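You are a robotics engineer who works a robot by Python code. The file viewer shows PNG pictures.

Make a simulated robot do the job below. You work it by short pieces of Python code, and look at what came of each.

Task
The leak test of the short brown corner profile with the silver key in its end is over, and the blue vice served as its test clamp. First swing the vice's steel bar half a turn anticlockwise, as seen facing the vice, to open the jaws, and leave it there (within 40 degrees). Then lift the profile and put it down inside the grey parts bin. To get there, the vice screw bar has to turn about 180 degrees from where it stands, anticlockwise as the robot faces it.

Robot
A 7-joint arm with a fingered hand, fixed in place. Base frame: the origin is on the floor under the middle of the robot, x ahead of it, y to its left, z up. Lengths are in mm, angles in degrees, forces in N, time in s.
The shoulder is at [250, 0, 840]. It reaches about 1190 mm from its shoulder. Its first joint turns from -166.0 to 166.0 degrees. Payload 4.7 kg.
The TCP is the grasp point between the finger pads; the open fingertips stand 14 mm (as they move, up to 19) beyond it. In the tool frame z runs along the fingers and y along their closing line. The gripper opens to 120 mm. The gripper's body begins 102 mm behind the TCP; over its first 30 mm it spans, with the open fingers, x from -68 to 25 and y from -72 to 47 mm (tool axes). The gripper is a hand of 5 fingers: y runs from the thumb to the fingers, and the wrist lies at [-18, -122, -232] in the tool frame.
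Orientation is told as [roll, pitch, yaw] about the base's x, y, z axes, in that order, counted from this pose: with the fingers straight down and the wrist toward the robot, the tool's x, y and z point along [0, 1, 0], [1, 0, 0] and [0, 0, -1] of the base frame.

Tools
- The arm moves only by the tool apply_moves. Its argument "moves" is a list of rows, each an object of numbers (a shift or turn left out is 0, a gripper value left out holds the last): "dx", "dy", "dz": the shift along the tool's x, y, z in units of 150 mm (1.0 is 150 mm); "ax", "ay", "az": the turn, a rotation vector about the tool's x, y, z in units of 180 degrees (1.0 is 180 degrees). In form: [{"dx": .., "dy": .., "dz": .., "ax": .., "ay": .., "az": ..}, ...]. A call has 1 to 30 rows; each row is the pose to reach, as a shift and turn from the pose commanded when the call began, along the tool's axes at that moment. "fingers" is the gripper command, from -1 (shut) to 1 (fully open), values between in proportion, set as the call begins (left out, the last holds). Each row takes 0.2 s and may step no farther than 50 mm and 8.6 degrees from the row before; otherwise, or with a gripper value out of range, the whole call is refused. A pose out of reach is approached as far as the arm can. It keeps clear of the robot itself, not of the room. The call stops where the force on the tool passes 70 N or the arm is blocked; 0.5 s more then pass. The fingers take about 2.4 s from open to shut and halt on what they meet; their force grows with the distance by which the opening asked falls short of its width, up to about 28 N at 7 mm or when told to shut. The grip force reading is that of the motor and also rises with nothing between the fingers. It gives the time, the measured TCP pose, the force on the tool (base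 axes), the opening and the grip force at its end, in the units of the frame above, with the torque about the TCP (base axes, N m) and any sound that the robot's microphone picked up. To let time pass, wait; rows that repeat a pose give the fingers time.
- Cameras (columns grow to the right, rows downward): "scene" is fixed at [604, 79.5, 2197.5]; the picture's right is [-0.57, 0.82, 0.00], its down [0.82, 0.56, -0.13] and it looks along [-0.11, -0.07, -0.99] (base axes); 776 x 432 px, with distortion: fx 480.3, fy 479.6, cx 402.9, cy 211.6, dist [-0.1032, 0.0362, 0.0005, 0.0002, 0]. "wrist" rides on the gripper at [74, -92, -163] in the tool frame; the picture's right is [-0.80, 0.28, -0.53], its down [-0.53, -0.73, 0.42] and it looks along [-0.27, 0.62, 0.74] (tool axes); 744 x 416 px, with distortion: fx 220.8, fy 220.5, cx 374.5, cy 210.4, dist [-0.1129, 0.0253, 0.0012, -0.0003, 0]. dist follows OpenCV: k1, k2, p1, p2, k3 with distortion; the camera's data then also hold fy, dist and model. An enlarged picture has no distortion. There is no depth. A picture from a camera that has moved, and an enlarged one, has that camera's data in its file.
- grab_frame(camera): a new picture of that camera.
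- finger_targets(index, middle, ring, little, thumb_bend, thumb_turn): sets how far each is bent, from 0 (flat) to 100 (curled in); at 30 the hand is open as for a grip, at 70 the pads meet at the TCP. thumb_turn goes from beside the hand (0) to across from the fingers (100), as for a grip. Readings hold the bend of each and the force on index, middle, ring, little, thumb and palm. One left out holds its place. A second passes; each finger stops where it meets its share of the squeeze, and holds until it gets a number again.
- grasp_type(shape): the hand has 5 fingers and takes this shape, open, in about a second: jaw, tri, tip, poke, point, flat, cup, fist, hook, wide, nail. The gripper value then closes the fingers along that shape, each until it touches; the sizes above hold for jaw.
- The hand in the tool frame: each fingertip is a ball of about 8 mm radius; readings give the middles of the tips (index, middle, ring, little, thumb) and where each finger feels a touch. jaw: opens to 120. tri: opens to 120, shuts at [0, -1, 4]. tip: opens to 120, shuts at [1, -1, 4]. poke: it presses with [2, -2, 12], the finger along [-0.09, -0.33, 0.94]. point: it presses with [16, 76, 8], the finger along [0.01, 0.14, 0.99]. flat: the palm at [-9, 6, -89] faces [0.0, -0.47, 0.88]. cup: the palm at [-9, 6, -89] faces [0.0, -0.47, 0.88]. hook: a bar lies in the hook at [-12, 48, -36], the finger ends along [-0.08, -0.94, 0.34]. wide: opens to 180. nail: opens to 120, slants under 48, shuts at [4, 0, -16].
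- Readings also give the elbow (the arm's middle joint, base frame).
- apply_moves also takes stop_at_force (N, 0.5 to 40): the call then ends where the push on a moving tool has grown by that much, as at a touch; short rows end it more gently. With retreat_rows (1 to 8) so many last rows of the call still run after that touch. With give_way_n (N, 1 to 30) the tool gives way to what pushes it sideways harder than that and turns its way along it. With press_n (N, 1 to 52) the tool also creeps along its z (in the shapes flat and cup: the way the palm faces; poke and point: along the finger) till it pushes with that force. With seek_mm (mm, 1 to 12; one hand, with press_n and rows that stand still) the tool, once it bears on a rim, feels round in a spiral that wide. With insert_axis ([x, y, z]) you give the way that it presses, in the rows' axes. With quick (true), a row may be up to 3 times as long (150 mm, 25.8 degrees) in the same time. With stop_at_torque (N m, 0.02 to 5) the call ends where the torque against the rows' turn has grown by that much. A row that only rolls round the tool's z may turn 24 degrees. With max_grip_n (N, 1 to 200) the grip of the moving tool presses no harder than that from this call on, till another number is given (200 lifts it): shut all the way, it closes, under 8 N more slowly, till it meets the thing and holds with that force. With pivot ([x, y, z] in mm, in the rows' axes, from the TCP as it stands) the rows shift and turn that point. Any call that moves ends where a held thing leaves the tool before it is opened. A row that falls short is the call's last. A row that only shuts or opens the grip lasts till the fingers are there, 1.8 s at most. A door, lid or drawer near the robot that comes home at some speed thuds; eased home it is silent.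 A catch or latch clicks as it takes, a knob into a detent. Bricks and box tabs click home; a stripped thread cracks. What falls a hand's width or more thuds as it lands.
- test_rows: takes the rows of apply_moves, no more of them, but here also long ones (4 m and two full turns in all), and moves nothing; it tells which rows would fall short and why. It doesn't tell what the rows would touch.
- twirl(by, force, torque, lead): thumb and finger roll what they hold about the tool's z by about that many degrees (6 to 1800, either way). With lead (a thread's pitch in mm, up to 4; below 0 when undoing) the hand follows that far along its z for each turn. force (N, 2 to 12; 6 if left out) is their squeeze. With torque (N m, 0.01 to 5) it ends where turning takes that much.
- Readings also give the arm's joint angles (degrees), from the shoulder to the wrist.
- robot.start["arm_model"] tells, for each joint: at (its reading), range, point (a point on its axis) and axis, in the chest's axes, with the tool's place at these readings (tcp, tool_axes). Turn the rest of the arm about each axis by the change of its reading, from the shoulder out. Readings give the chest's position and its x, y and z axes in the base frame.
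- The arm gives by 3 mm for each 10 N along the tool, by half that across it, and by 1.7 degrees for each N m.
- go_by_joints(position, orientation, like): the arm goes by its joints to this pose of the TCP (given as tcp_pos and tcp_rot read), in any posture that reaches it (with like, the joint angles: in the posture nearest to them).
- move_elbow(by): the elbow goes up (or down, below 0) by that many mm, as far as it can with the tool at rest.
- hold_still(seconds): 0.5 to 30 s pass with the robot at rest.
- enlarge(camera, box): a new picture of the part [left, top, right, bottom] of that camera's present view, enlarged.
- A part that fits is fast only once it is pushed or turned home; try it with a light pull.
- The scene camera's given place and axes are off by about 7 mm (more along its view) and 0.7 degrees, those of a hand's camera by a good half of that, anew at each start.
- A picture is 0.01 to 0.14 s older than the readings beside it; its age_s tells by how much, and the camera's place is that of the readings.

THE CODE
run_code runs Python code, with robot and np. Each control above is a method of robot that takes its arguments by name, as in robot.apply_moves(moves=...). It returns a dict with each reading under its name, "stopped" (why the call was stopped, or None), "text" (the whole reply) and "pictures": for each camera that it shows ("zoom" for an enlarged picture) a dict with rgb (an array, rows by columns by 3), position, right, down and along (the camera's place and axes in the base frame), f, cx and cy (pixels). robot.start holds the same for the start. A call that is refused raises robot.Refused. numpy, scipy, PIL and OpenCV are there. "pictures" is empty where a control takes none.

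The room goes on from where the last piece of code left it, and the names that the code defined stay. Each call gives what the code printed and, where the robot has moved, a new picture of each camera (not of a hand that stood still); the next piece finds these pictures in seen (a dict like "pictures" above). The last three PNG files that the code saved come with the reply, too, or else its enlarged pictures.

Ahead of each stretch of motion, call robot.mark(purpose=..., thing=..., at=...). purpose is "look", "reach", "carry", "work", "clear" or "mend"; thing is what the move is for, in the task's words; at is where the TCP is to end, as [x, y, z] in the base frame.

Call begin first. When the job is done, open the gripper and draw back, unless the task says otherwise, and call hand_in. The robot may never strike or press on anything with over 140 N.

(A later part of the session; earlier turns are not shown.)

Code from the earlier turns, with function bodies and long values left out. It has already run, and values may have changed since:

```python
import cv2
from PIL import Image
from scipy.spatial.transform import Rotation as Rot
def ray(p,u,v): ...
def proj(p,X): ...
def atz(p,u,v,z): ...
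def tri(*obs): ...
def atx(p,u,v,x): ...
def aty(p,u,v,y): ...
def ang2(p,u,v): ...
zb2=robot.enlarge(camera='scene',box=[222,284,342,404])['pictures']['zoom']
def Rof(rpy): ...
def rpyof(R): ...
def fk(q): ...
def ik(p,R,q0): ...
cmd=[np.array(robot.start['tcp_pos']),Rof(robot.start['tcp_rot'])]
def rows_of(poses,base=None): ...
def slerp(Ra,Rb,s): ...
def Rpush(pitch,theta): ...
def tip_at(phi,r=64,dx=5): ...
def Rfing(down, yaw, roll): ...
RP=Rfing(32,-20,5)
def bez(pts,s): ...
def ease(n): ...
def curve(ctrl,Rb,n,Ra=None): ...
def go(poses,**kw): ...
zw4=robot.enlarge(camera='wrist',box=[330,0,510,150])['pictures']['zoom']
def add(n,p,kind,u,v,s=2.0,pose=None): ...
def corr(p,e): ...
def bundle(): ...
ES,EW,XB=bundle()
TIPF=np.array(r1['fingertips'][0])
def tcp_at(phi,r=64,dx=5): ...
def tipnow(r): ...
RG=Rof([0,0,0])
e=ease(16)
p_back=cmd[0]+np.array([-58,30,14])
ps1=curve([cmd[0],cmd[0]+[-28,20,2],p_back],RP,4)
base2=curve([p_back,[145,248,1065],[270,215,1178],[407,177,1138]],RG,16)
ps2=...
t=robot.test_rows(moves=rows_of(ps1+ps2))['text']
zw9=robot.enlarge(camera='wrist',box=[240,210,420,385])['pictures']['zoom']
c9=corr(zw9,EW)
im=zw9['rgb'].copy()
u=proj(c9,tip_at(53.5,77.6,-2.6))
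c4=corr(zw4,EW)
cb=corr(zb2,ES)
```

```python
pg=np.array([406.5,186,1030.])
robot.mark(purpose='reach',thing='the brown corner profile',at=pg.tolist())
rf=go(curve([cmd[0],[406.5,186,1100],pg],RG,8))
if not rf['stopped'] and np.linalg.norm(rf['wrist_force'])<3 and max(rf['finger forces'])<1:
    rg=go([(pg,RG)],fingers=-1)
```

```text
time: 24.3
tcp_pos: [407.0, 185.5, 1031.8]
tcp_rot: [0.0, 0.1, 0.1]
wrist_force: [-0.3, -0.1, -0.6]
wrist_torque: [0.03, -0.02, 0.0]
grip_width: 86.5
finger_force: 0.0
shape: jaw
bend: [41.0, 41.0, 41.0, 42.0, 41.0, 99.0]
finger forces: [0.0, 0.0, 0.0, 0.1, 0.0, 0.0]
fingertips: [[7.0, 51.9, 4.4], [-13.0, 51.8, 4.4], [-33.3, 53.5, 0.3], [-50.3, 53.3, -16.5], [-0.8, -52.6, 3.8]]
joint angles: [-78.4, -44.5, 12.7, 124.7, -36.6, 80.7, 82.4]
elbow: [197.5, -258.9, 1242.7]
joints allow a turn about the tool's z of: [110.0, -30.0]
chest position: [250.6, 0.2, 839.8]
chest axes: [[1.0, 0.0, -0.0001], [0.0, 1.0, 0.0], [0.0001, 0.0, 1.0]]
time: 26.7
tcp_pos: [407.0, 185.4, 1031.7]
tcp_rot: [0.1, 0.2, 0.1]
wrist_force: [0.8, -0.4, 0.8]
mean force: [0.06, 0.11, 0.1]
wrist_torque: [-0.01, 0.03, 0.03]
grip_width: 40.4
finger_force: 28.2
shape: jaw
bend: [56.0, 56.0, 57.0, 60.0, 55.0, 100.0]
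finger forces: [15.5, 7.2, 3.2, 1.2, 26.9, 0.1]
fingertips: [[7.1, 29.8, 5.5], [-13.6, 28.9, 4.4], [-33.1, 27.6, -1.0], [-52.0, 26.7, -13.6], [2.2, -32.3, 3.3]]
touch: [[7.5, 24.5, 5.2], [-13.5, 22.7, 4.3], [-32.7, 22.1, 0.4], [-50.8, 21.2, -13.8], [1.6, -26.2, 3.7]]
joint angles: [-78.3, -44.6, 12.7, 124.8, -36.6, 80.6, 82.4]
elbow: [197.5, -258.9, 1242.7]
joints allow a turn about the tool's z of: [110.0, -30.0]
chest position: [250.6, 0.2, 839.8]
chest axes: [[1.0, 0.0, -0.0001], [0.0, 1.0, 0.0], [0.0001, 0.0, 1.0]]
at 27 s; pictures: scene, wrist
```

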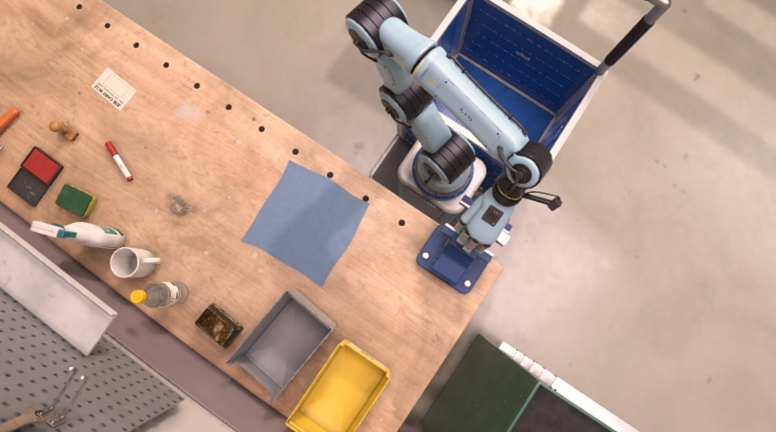

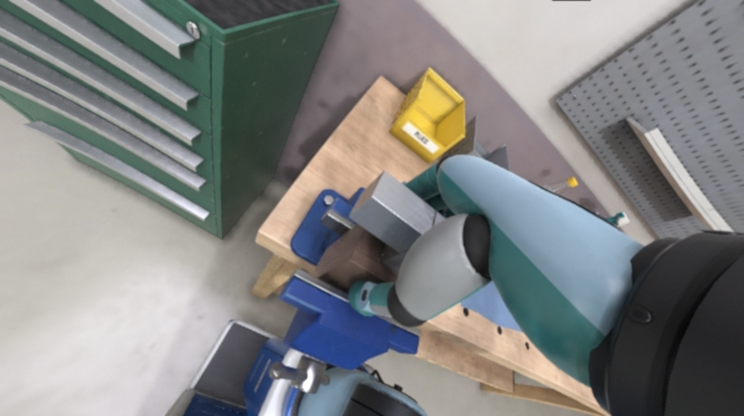

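```python
w3=seen['wrist']
zg=robot.enlarge(camera='wrist',box=[270,150,470,340])['pictures']['zoom'];cg=corr(zg,EW)
im=zg['rgb'].copy()
for k,X in XB.items():
    if k in('bench','ball'):continue
    u=proj(cg,X+[-2.6,0,0]);cv2.circle(im,(int(round(u[0])),int(round(u[1]))),3,(255,0,0),1)
Image.fromarray(im).save('chk.png')
zb3=robot.enlarge(camera='scene',box=[222,284,342,404])['pictures']['zoom']
Image.fromarray(zb3['rgb'][:,170:610]).resize((1320,1308),Image.LANCZOS).save('bin.png')
zb4=robot.enlarge(camera='wrist',box=[440,100,540,180])['pictures']['zoom']
Image.fromarray(zb4['rgb']).save('bin2.png')
```

```text
at 27 s; pictures: chk.png, bin.png, bin2.png
```

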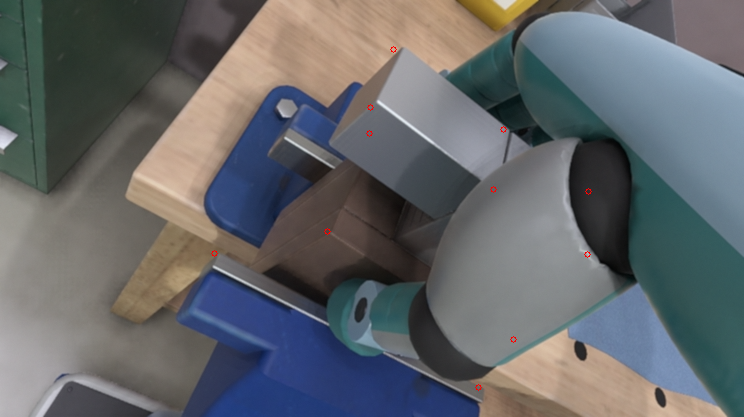

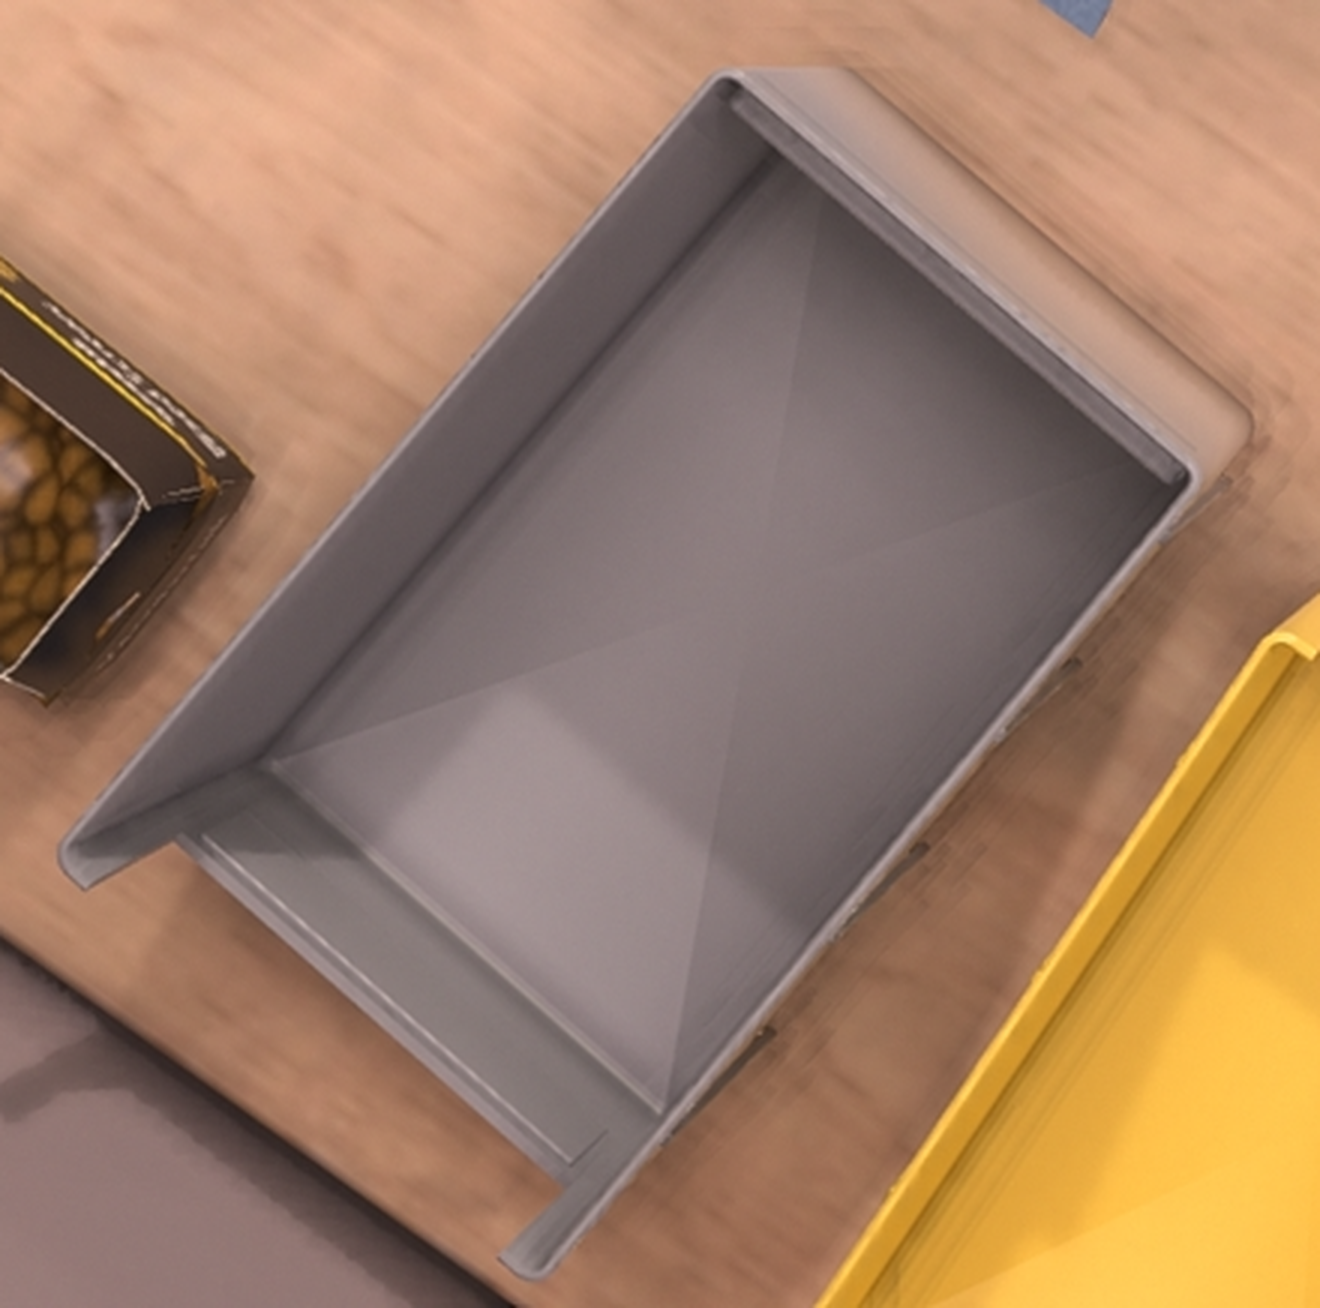

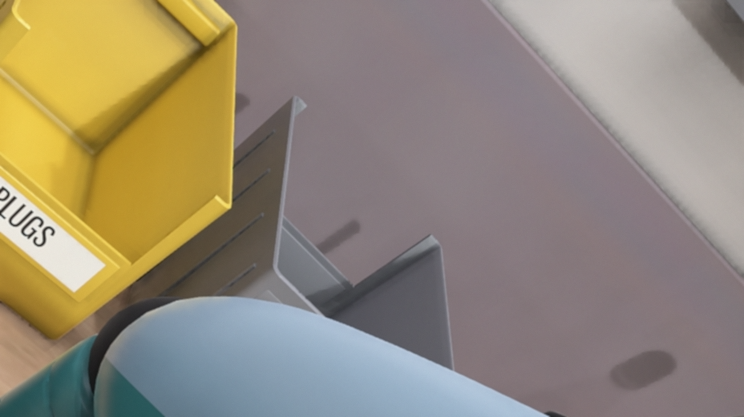

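```python
cb3=corr(zb3,ES);cb4=corr(zb4,EW)
def B(u,v): return (cb3,170+(u+.5)/3-.5,(v+.5)/3-.5)
print('front -y',tri(B(62,858),(cb4,438,242)),'front +y',tri(B(542,1275),(cb4,294,97)),'back +y',tri(B(1196,478),(cb4,275,268)))
rim=[atz(*B(*q),1000) for q in ((725,80),(1188,478),(68,855),(540,1268))]
print('rim',[x.round(1) for x in rim])
print('ledge',[atz(*B(*q),985).round(1) for q in ((730,110),(1172,485))])
print('floor',[atz(*B(*q),858).round(1) for q in ((275,762),(662,1112),(775,160),(845,68),(1252,420))])
C=np.mean(rim,0);d=(rim[2]+rim[3]-rim[0]-rim[1]);yaw=np.degrees(np.arctan2(d[1],d[0]));print(C,yaw,np.linalg.norm(rim[0]-rim[1]),np.linalg.norm(rim[2]-rim[3]))
Tg=(np.array(rg['tcp_pos']),Rof(rg['tcp_rot']))
print('key end in hand',[ (Tg[1].T@(atz(cg,*q,1103.7)-Tg[0])).round(1) for q in ((402,48),(374,107))])
```

```text
front -y (array([1026.5, -156.1, 1000.7]), [1.1, 1.1]) front +y (array([1039. ,  -10.9, 1000.4]), [1.7, 1.7]) back +y (array([ 810.3,   11.1, 1001.6]), [0.8, 0.8])
rim [array([ 798.3, -132.6, 1000. ]), array([ 812. ,   10.1, 1000. ]), array([1026.1, -154.6, 1000. ]), array([1038.8,  -10.7, 1000. ])]
ledge [array([ 805.8, -130.1,  985. ]), array([818.1,   7.1, 985. ])]
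floor [array([1028.3, -151.8,  858. ]), array([1042.7,  -17.9,  858. ]), array([ 831.4, -134.6,  858. ]), array([ 801.8, -133.3,  858. ]), array([815.9,   7.5, 858. ])]
[ 918.79  -71.92 1000.  ] -5.374552107741327 143.3814098423133 144.4384013644807
key end in hand [array([ 47.6,  15. , -72. ]), array([ 48.7, -11.8, -71.9])]
at 27 s; pictures: none, as the robot has not moved
```

```python
RB=Rof([0,0,yaw]);pb=np.array([C[0],C[1],0])+6.5*RB[:,0]
robot.mark(purpose='carry',thing='the brown corner profile',at=[round(pb[0]),round(pb[1]),946])
pl=pg+[-1,0,72]
rh=go([(pg+(pl-pg)*s,RG) for s in np.linspace(0,1,7)[1:]],stop_at_force=18)
zg2=robot.enlarge(camera='wrist',box=[270,150,470,340])['pictures']['zoom']
```

```text
time: 30.1
tcp_pos: [405.6, 184.1, 1101.6]
tcp_rot: [0.1, 0.2, 0.1]
wrist_force: [0.2, 0.5, -3.3]
wrist_torque: [0.02, -0.01, -0.02]
grip_width: 39.8
finger_force: 28.4
shape: jaw
bend: [56.0, 57.0, 57.0, 60.0, 55.0, 100.0]
finger forces: [14.9, 7.5, 3.8, 2.1, 28.3, 0.1]
fingertips: [[7.4, 29.5, 4.8], [-14.3, 28.9, 3.7], [-33.1, 27.6, -1.0], [-50.5, 27.3, -14.3], [0.2, -31.6, 3.1]]
touch: [[7.5, 23.5, 4.4], [-13.3, 22.9, 4.6], [-32.1, 22.7, -0.5], [-50.2, 20.7, -14.1], [0.6, -26.1, 3.0]]
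joint angles: [-78.8, -41.5, 9.1, 116.9, -36.1, 87.6, 77.8]
elbow: [202.2, -249.8, 1249.6]
joints allow a turn about the tool's z of: [60.0, -170.0]
chest position: [250.6, 0.2, 839.8]
chest axes: [[1.0, 0.0, -0.0001], [0.0, 1.0, 0.0], [0.0001, 0.0, 1.0]]
at 30 s; pictures: scene, wrist, 056_zoom.png
```

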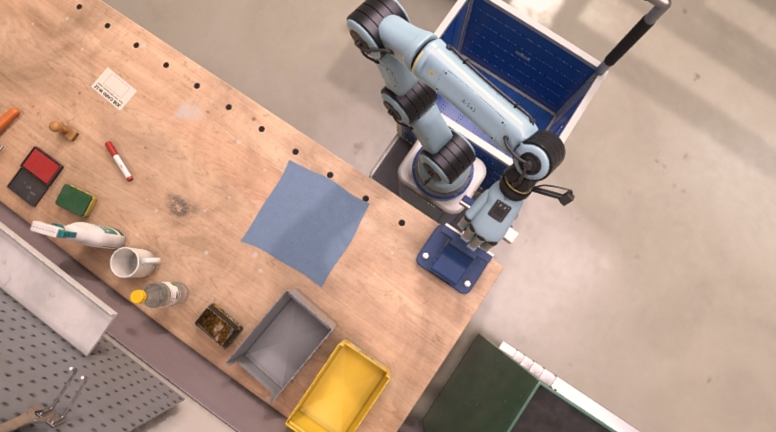

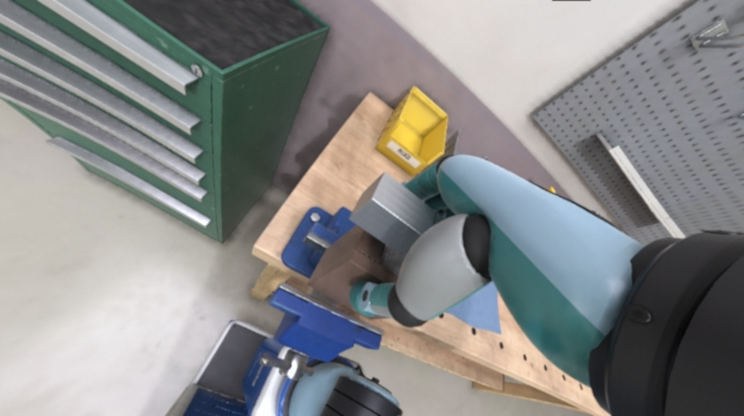

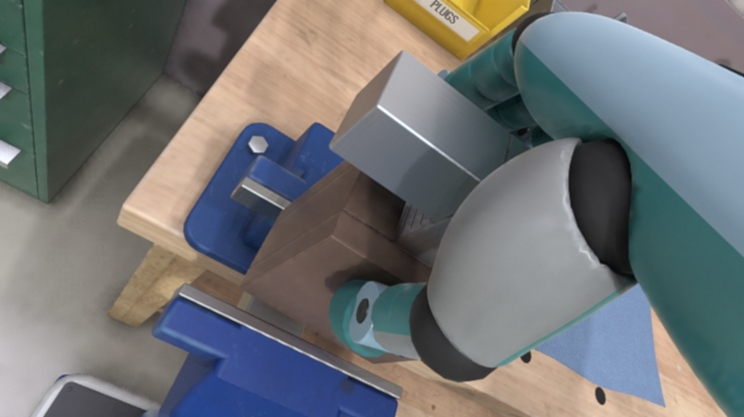

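```python
ph=pb+[0,0,1112]
ps=curve([cmd[0],[425,186,1185],[800,-20,1185],ph],RB,20)
t=robot.test_rows(moves=rows_of(ps+[(pb+[0,0,940],RB)]))['text'];print(t)
if t.startswith('every'):
    robot.mark(purpose='carry',thing='the brown corner profile',at=[round(pb[0]),round(pb[1]),946])
    ri=go(ps)
    zh=robot.enlarge(camera='wrist',box=[270,150,470,340])['pictures']['zoom']
    zhs=robot.enlarge(camera='scene',box=[200,270,360,410])['pictures']['zoom']
```

```text
every row is in reach
fingertips at the last pose, as now bent (base frame): [[949.0, -62.0, 935.0], [947.0, -83.0, 936.0], [944.0, -102.0, 940.0], [941.0, -119.0, 954.0], [887.0, -62.0, 937.0]]
time: 34.6
tcp_pos: [921.0, -67.6, 1110.5]
tcp_rot: [0.2, 0.1, -5.2]
wrist_force: [-0.1, -0.8, -2.9]
wrist_torque: [0.04, -0.01, 0.01]
grip_width: 39.8
finger_force: 27.6
shape: jaw
bend: [56.0, 57.0, 57.0, 60.0, 55.0, 100.0]
finger forces: [14.4, 7.6, 3.7, 2.1, 27.8, 0.0]
fingertips: [[7.4, 29.5, 4.8], [-12.9, 29.0, 4.0], [-33.1, 27.6, -1.0], [-49.8, 27.3, -14.8], [-0.4, -31.8, 4.1]]
touch: [[7.8, 23.2, 5.3], [-12.3, 23.7, 3.8], [-31.9, 22.5, 1.0], [-50.7, 21.1, -15.1], [-0.7, -27.4, 2.7]]
joint angles: [7.7, 4.3, 10.0, 76.8, 2.1, 52.1, -3.1]
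elbow: [369.6, -17.0, 1310.6]
joints allow a turn about the tool's z of: [110.0, -100.0]
chest position: [250.7, 0.2, 839.8]
chest axes: [[1.0, 0.0, -0.0002], [0.0, 1.0, 0.0], [0.0002, 0.0, 1.0]]
at 35 s; pictures: scene, wrist, 060_zoom.png, 061_zoom.png
```

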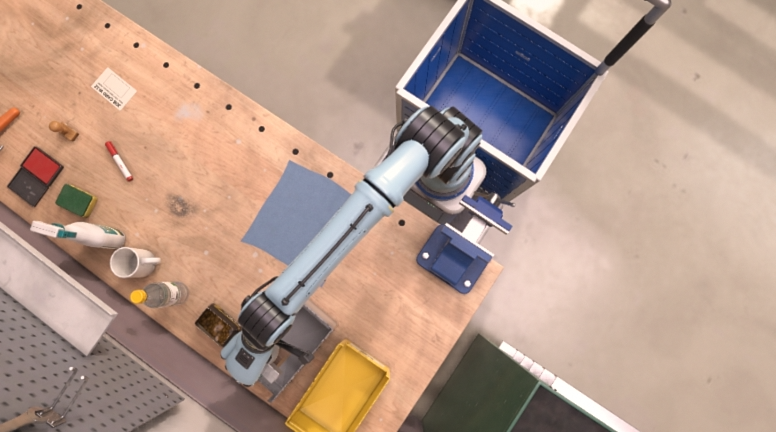

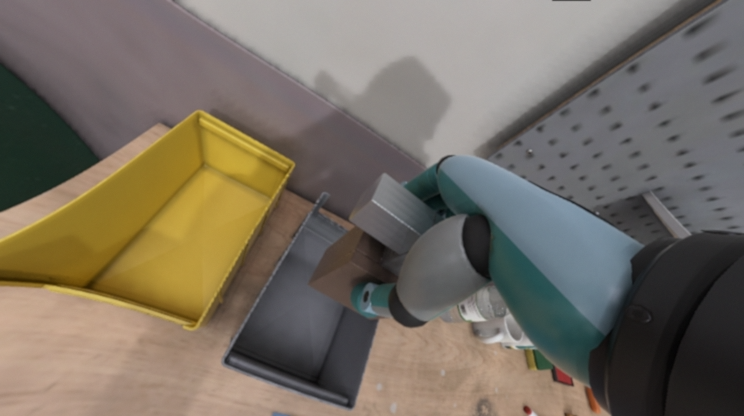

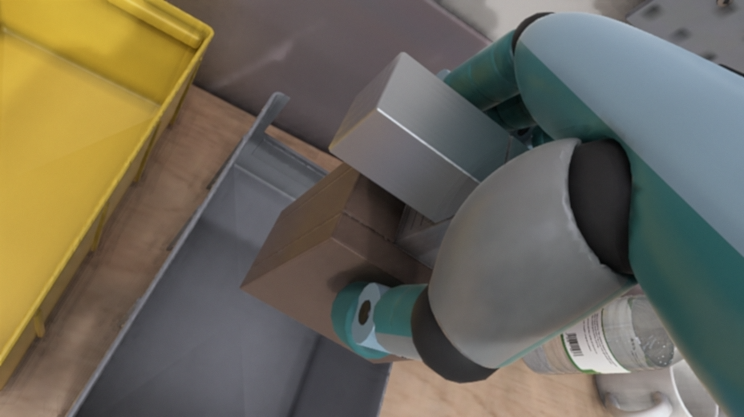

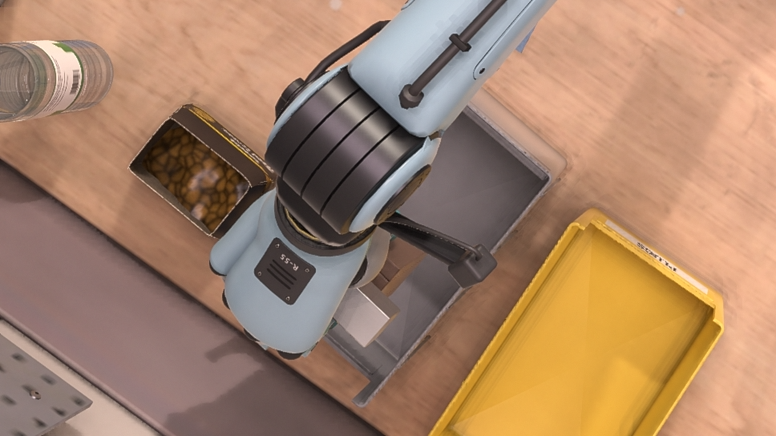

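```python
w4=seen['wrist']
zi=robot.enlarge(camera='wrist',box=[200,180,420,416])['pictures']['zoom'];ci=corr(zi,EW)
im=cv2.resize(zi['rgb'],None,fx=2,fy=2,interpolation=cv2.INTER_CUBIC)
for X in rim:
    u=(proj(ci,X)+.5)*2-.5;cv2.circle(im,(int(round(u[0])),int(round(u[1]))),4,(255,0,0),1);print(u)
Image.fromarray(im).save('chk.png')
Ti=(np.array(ri['tcp_pos']),Rof(ri['tcp_rot']))
print('rim in tool',[(Ti[1].T@(X-Ti[0])).round(1) for X in rim])
ch=corr(zh,EW)
o,d=ray(ch,241,288);o=Ti[1].T@(o-Ti[0]);d=Ti[1].T@d
print('bottom corner in tool',o+d*(-25.5-o[1])/d[1],o+d*(29-o[0])/d[0])
```

```text
[898.03 751.11]
[465.29 600.12]
[1049.78  190.61]
[815.78  41.65]
rim in tool [array([ -76.2, -116.1,  110.4]), array([  67.1, -115.4,  110.9]), array([-77.5, 112.7, 110. ]), array([ 67. , 112.4, 110.5])]
bottom corner in tool [ 28.77 -25.5   90.59] [ 29.   -25.82  89.4 ]
at 35 s; pictures: chk.png
```

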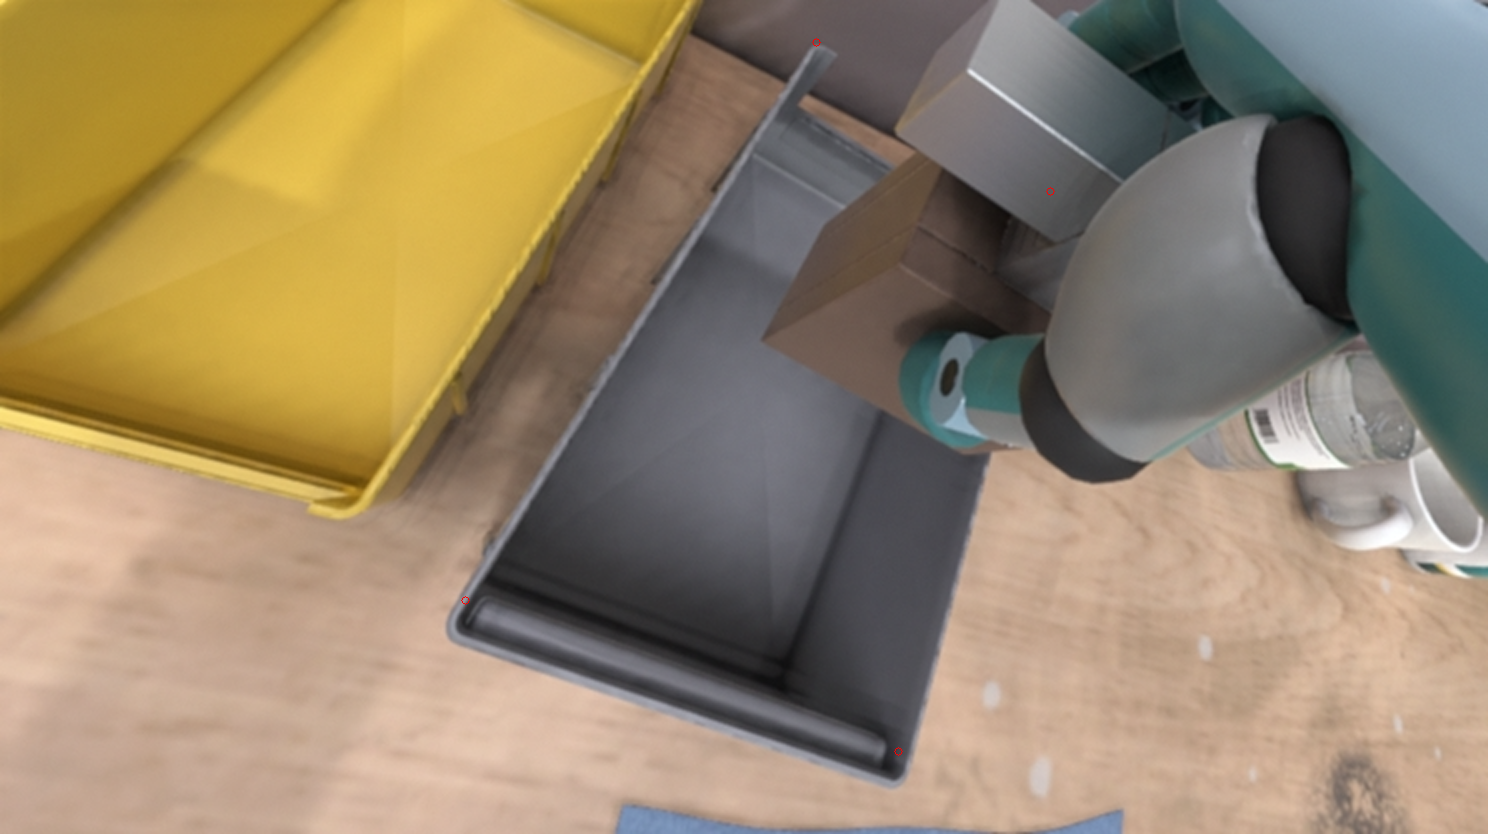

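```python
def I(u,v): return (ci,(u+.5)/2-.5,(v+.5)/2-.5)
for a,b in (((725,80),(893,772)),((1188,478),(460,628)),((540,1268),(820,52)),((662,1112),(755,155))):
    X,e=tri(B(*a),I(*b));print(X,e,'tool',(Ti[1].T@(X-Ti[0])).round(1),'wrist only',(Ti[1].T@(atz(*I(*b),1000)-Ti[0])).round(1))
print('floor edge -y',[(Ti[1].T@(atz(*I(*q),858)-Ti[0])).round(1) for q in ((788,672),(875,425))])
```

```text
[ 795.6 -130.  1007. ] [2.0, 2.0] tool [ -73.9 -119.   103.5] wrist only [ -76.5 -121.3  110.4]
[ 808.3    9.9 1020. ] [1.3, 1.3] tool [  66.6 -119.1   90.9] wrist only [  64.4 -121.1  110.9]
[1042.4  -13.6  989.6] [2.2, 2.2] tool [ 64.4 116.2 120.9] wrist only [ 62.8 108.5 110.5]
[1042.7  -19.6  857.3] [1.7, 1.7] tool [ 57.9 117.3 253.2] wrist only [ 63.4  44.8 110.6]
floor edge -y [array([ -85.9, -113.5,  252.4]), array([-84.5,   3.9, 252.2])]
at 35 s; pictures: none, as the robot has not moved
```

```python
robot.mark(purpose='carry',thing='the brown corner profile',at=[round(pb[0]),round(pb[1]),948])
pb2=pb+[0,-1,0]
rj=go(curve([cmd[0],pb2+[0,0,976]],RB,10))
if not rj['stopped'] and np.linalg.norm(np.array(rj['wrist_force'])-[0,0,-3])<2.5:
    rk=go([(pb2+[0,0,z],RB) for z in np.arange(972,937,-3.)],stop_at_force=3)
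    zk=robot.enlarge(camera='wrist',box=[270,150,470,340])['pictures']['zoom']
```

```text
time: 37.0
tcp_pos: [919.6, -67.1, 977.3]
tcp_rot: [0.1, 0.0, -5.2]
wrist_force: [0.4, 0.1, -3.4]
wrist_torque: [0.04, -0.01, 0.02]
grip_width: 40.0
finger_force: 28.2
shape: jaw
bend: [56.0, 57.0, 57.0, 60.0, 55.0, 100.0]
finger forces: [14.7, 7.2, 3.3, 2.5, 27.8, 0.2]
fingertips: [[8.3, 29.0, 5.4], [-12.9, 29.0, 4.0], [-32.0, 27.4, -0.2], [-49.8, 27.3, -14.8], [0.1, -32.8, 2.6]]
touch: [[8.4, 24.0, 5.0], [-11.8, 23.6, 4.1], [-32.2, 21.3, -0.1], [-50.0, 21.0, -13.5], [0.0, -27.5, 2.7]]
joint angles: [7.8, 1.0, 18.2, 88.4, 2.8, 35.4, -4.2]
elbow: [374.0, -20.6, 1299.4]
joints allow a turn about the tool's z of: [140.0, -130.0]
chest position: [250.7, 0.2, 839.8]
chest axes: [[1.0, 0.0, -0.0002], [0.0, 1.0, 0.0], [0.0002, 0.0, 1.0]]
time: 38.2
tcp_pos: [920.1, -67.9, 973.6]
tcp_rot: [0.1, 0.2, -5.3]
wrist_force: [0.2, 0.0, -1.9]
wrist_torque: [-0.03, 0.06, -0.01]
grip_width: 40.3
finger_force: 27.7
shape: jaw
bend: [56.0, 57.0, 57.0, 60.0, 55.0, 100.0]
finger forces: [14.7, 7.1, 3.2, 2.4, 27.9, 0.0]
fingertips: [[8.3, 29.0, 5.4], [-12.9, 29.0, 4.0], [-32.0, 27.4, -0.2], [-49.8, 27.3, -14.8], [0.1, -32.8, 2.6]]
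touch: [[8.0, 23.5, 5.6], [-11.9, 22.8, 4.4], [-31.3, 21.9, -0.1], [-50.7, 21.5, -14.7], [-0.2, -27.1, 2.4]]
joint angles: [7.7, 1.3, 18.3, 88.4, 2.6, 35.3, -4.0]
elbow: [374.8, -15.9, 1297.3]
joints allow a turn about the tool's z of: [140.0, -130.0]
chest position: [250.6, 0.2, 839.8]
chest axes: [[1.0, 0.0, -0.0002], [0.0, 1.0, 0.0], [0.0002, 0.0, 1.0]]
stopped in row 3: the force on the tool changed by as much as was asked; the commanded pose now lies on the row's line, as far along as the tool got
at 38 s; pictures: scene, wrist, 066_zoom.png
```

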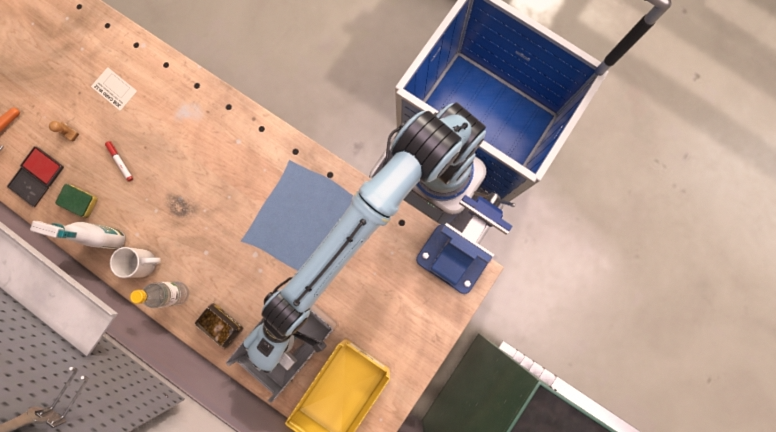

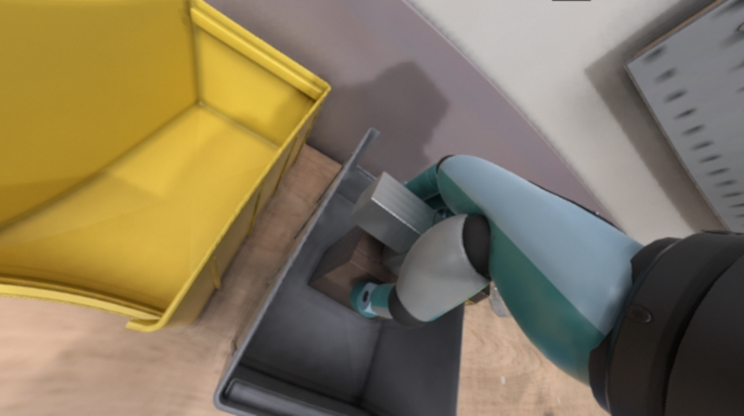

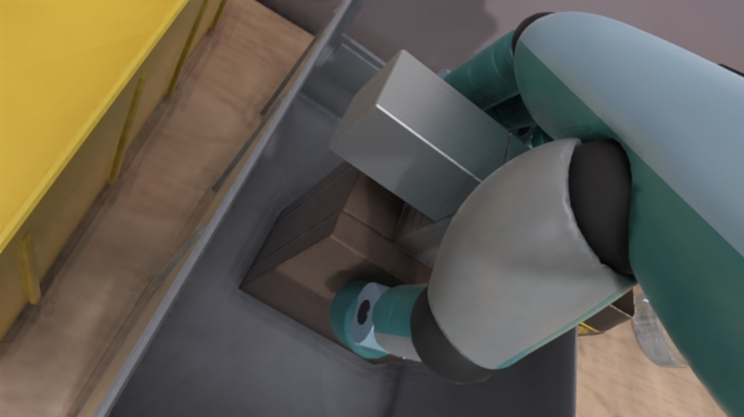

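```python
zl=robot.enlarge(camera='wrist',box=[200,180,420,416])['pictures']['zoom'];cl_=corr(zl,EW)
im=cv2.resize(zl['rgb'],None,fx=2,fy=2,interpolation=cv2.INTER_CUBIC)
im=(255*np.clip(im/255.*1.5,0,1)**0.7).astype(np.uint8)
for z in (850,860,870,880,890):
    X=atz(*I(788,672),z);u=(proj(cl_,X)+.5)*2-.5;cv2.circle(im,(int(round(u[0])),int(round(u[1]))),3,(255,0,0),1);print(z,X,u)
    X=atz(*I(875,425),z);u=(proj(cl_,X)+.5)*2-.5;cv2.circle(im,(int(round(u[0])),int(round(u[1]))),3,(0,255,0),1);print(z,X,u)
    X=atz(*I(755,155),z);u=(proj(cl_,X)+.5)*2-.5;cv2.circle(im,(int(round(u[0])),int(round(u[1]))),3,(0,0,255),1);print(z,X,u)
Image.fromarray(im).save('chk.png')
```

```text
850 [ 799.14 -144.98  850.  ] [914.83 745.15]
850 [ 918.45 -154.41  850.  ] [1000.01  400.91]
850 [1046.17  -22.    850.  ] [832.3   54.62]
860 [ 799.99 -141.15  860.  ] [919.2  747.65]
860 [ 916.47 -150.36  860.  ] [1004.01  400.11]
860 [1041.18  -21.07  860.  ] [834.72  51.43]
870 [ 800.83 -137.32  870.  ] [923.88 750.34]
870 [ 914.49 -146.3   870.  ] [1008.29  399.26]
870 [1036.18  -20.14  870.  ] [837.3   48.04]
880 [ 801.67 -133.48  880.  ] [928.91 753.22]
880 [ 912.52 -142.24  880.  ] [1012.86  398.35]
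880 [1031.19  -19.21  880.  ] [840.06  44.42]
890 [ 802.51 -129.65  890.  ] [934.33 756.33]
890 [ 910.54 -138.19  890.  ] [1017.75  397.37]
890 [1026.19  -18.29  890.  ] [843.    40.54]
at 38 s; pictures: chk.png
```

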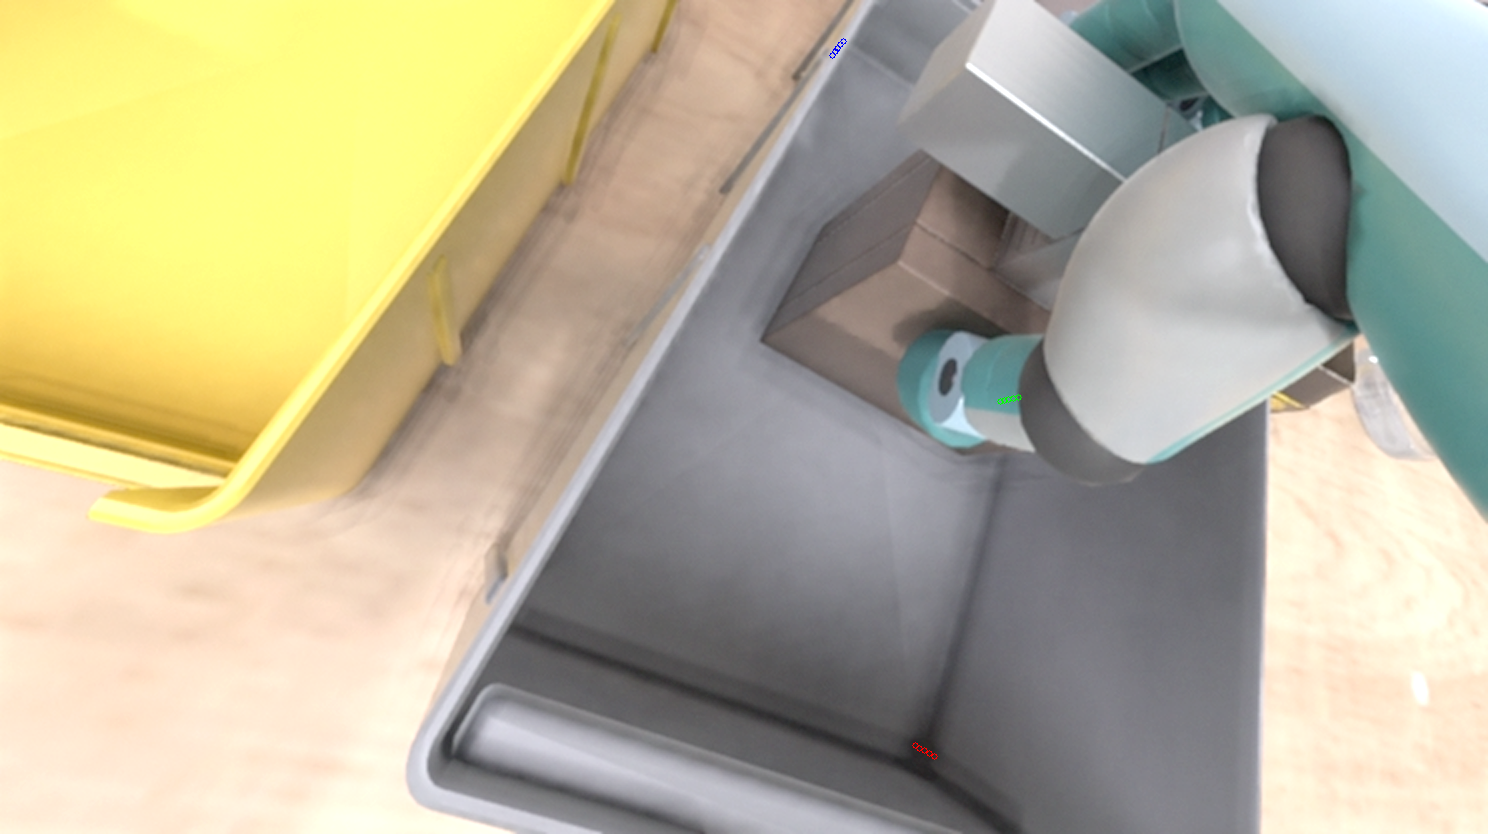

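```python
robot.mark(purpose='clear',thing='the brown corner profile',at=[850,-60,1170])
rl=go([(cmd[0].copy(),cmd[1].copy())],fingers=0.35)
zm=robot.enlarge(camera='wrist',box=[270,150,470,340])['pictures']['zoom']
```

```text
time: 40.0
tcp_pos: [920.2, -67.9, 973.5]
tcp_rot: [0.1, 0.1, -5.2]
wrist_force: [0.1, -1.1, -1.0]
mean force: [-0.01, 0.03, 0.14]
wrist_torque: [0.01, 0.0, -0.02]
grip_width: 81.3
finger_force: 0.1
shape: jaw
bend: [43.0, 43.0, 43.0, 43.0, 43.0, 99.0]
finger forces: [0.1, 0.1, 0.0, 0.0, 0.1, 0.0]
fingertips: [[8.3, 48.9, 4.8], [-13.0, 48.4, 4.8], [-32.8, 48.7, 0.5], [-49.7, 52.7, -15.3], [0.1, -50.4, 4.3]]
joint angles: [7.7, 1.2, 18.4, 88.4, 2.7, 35.1, -4.1]
elbow: [374.8, -15.9, 1297.3]
joints allow a turn about the tool's z of: [140.0, -130.0]
chest position: [250.6, 0.2, 839.8]
chest axes: [[1.0, 0.0, -0.0001], [0.0, 1.0, 0.0], [0.0001, 0.0, 1.0]]
at 40 s; pictures: scene, wrist, 070_zoom.png
```

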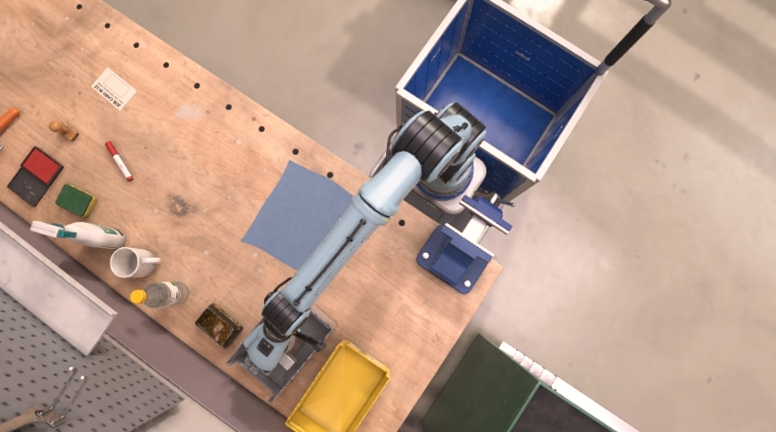

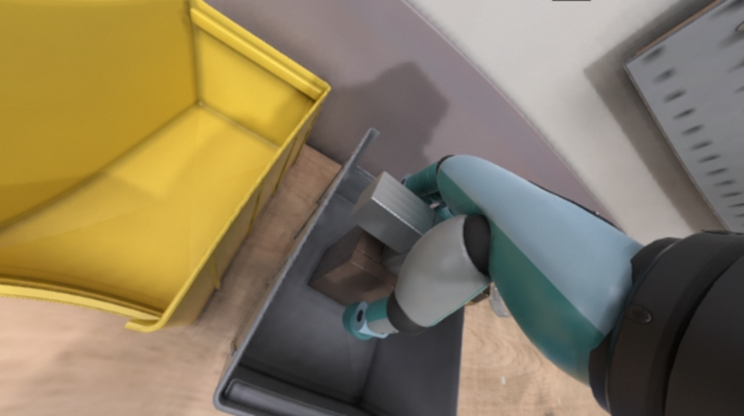

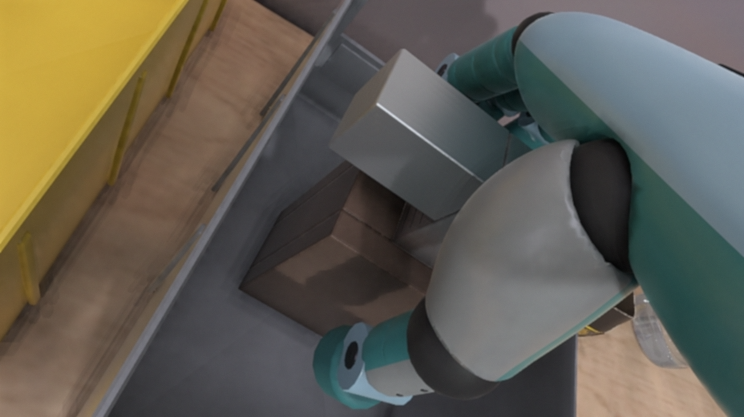

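```python
p0=cmd[0].copy()
robot.mark(purpose='clear',thing='the brown corner profile',at=[790,-56,1165])
ps=curve([p0,p0+[0,0,140],p0+[0,0,185],[790,-56,1165]],cmd[1],12)
for p,_ in ps: print(p.round())
rm=go(ps,fingers=0.7)
zn=robot.enlarge(camera='scene',box=[215,275,400,430])['pictures']['zoom']
zo=robot.enlarge(camera='scene',box=[465,175,545,235])['pictures']['zoom']
```

```text
[920. -68. 986.]
[ 920.  -68. 1004.]
[ 920.  -68. 1027.]
[ 919.  -68. 1054.]
[ 916.  -67. 1082.]
[ 908.  -67. 1111.]
[ 892.  -65. 1135.]
[ 868.  -63. 1151.]
[ 843.  -61. 1159.]
[ 821.  -59. 1162.]
[ 802.  -57. 1164.]
[ 790.  -56. 1165.]
time: 42.9
tcp_pos: [789.4, -54.6, 1162.7]
tcp_rot: [0.1, 0.0, -5.3]
wrist_force: [-0.5, 0.2, -0.8]
wrist_torque: [-0.02, -0.03, 0.01]
grip_width: 101.8
finger_force: 0.0
shape: jaw
bend: [36.0, 36.0, 36.0, 39.0, 37.0, 98.0]
finger forces: [0.1, 0.1, 0.0, 0.1, 0.0, 0.0]
fingertips: [[6.7, 59.9, 4.7], [-12.9, 59.2, 4.6], [-32.4, 59.7, 0.6], [-49.7, 57.2, -17.2], [0.2, -59.7, 4.9]]
joint angles: [8.5, -10.8, 9.7, 87.3, 2.4, 56.9, -3.8]
elbow: [241.2, 0.8, 1324.2]
joints allow a turn about the tool's z of: [110.0, -110.0]
chest position: [250.6, 0.2, 839.8]
chest axes: [[1.0, 0.0, -0.0001], [0.0, 1.0, 0.0], [0.0001, 0.0, 1.0]]
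at 43 s; pictures: scene, wrist, 073_zoom.png, 074_zoom.png
```

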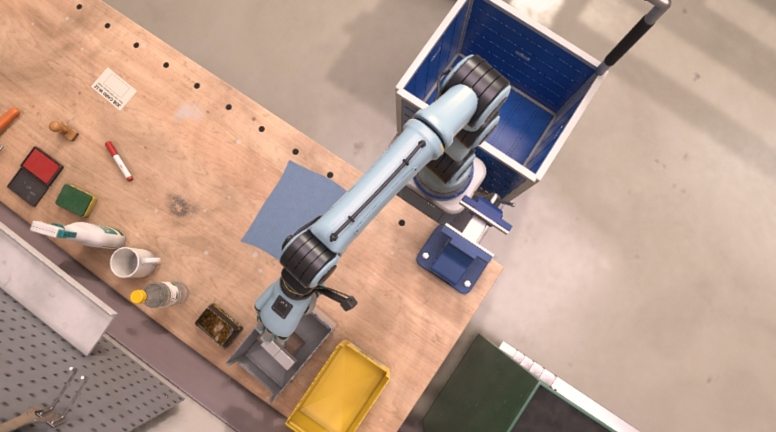

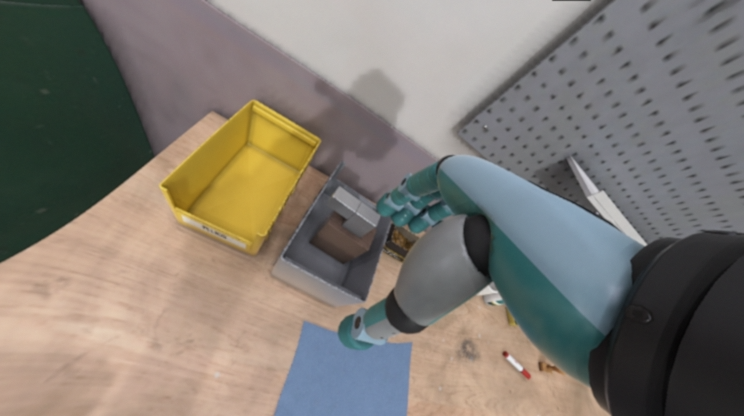

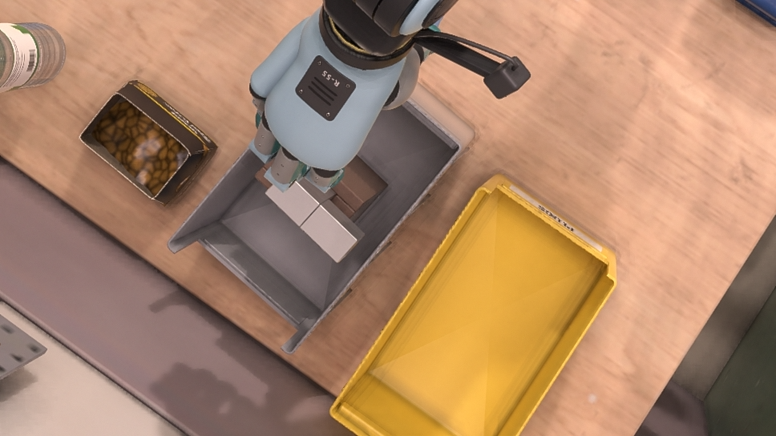

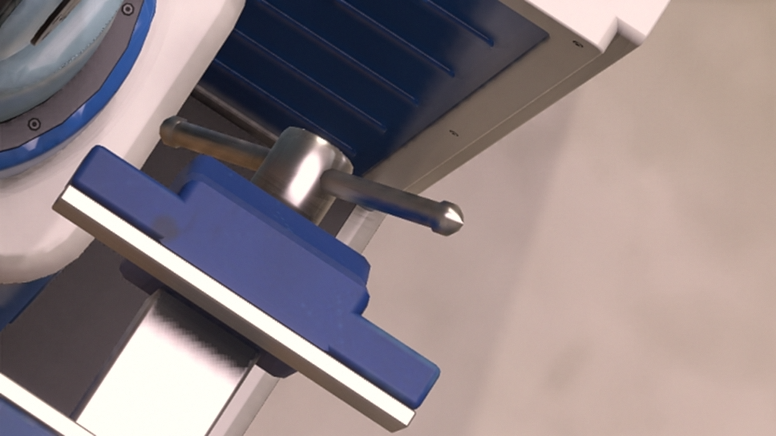

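Request:
hand_in()

```text
Handed in.
```

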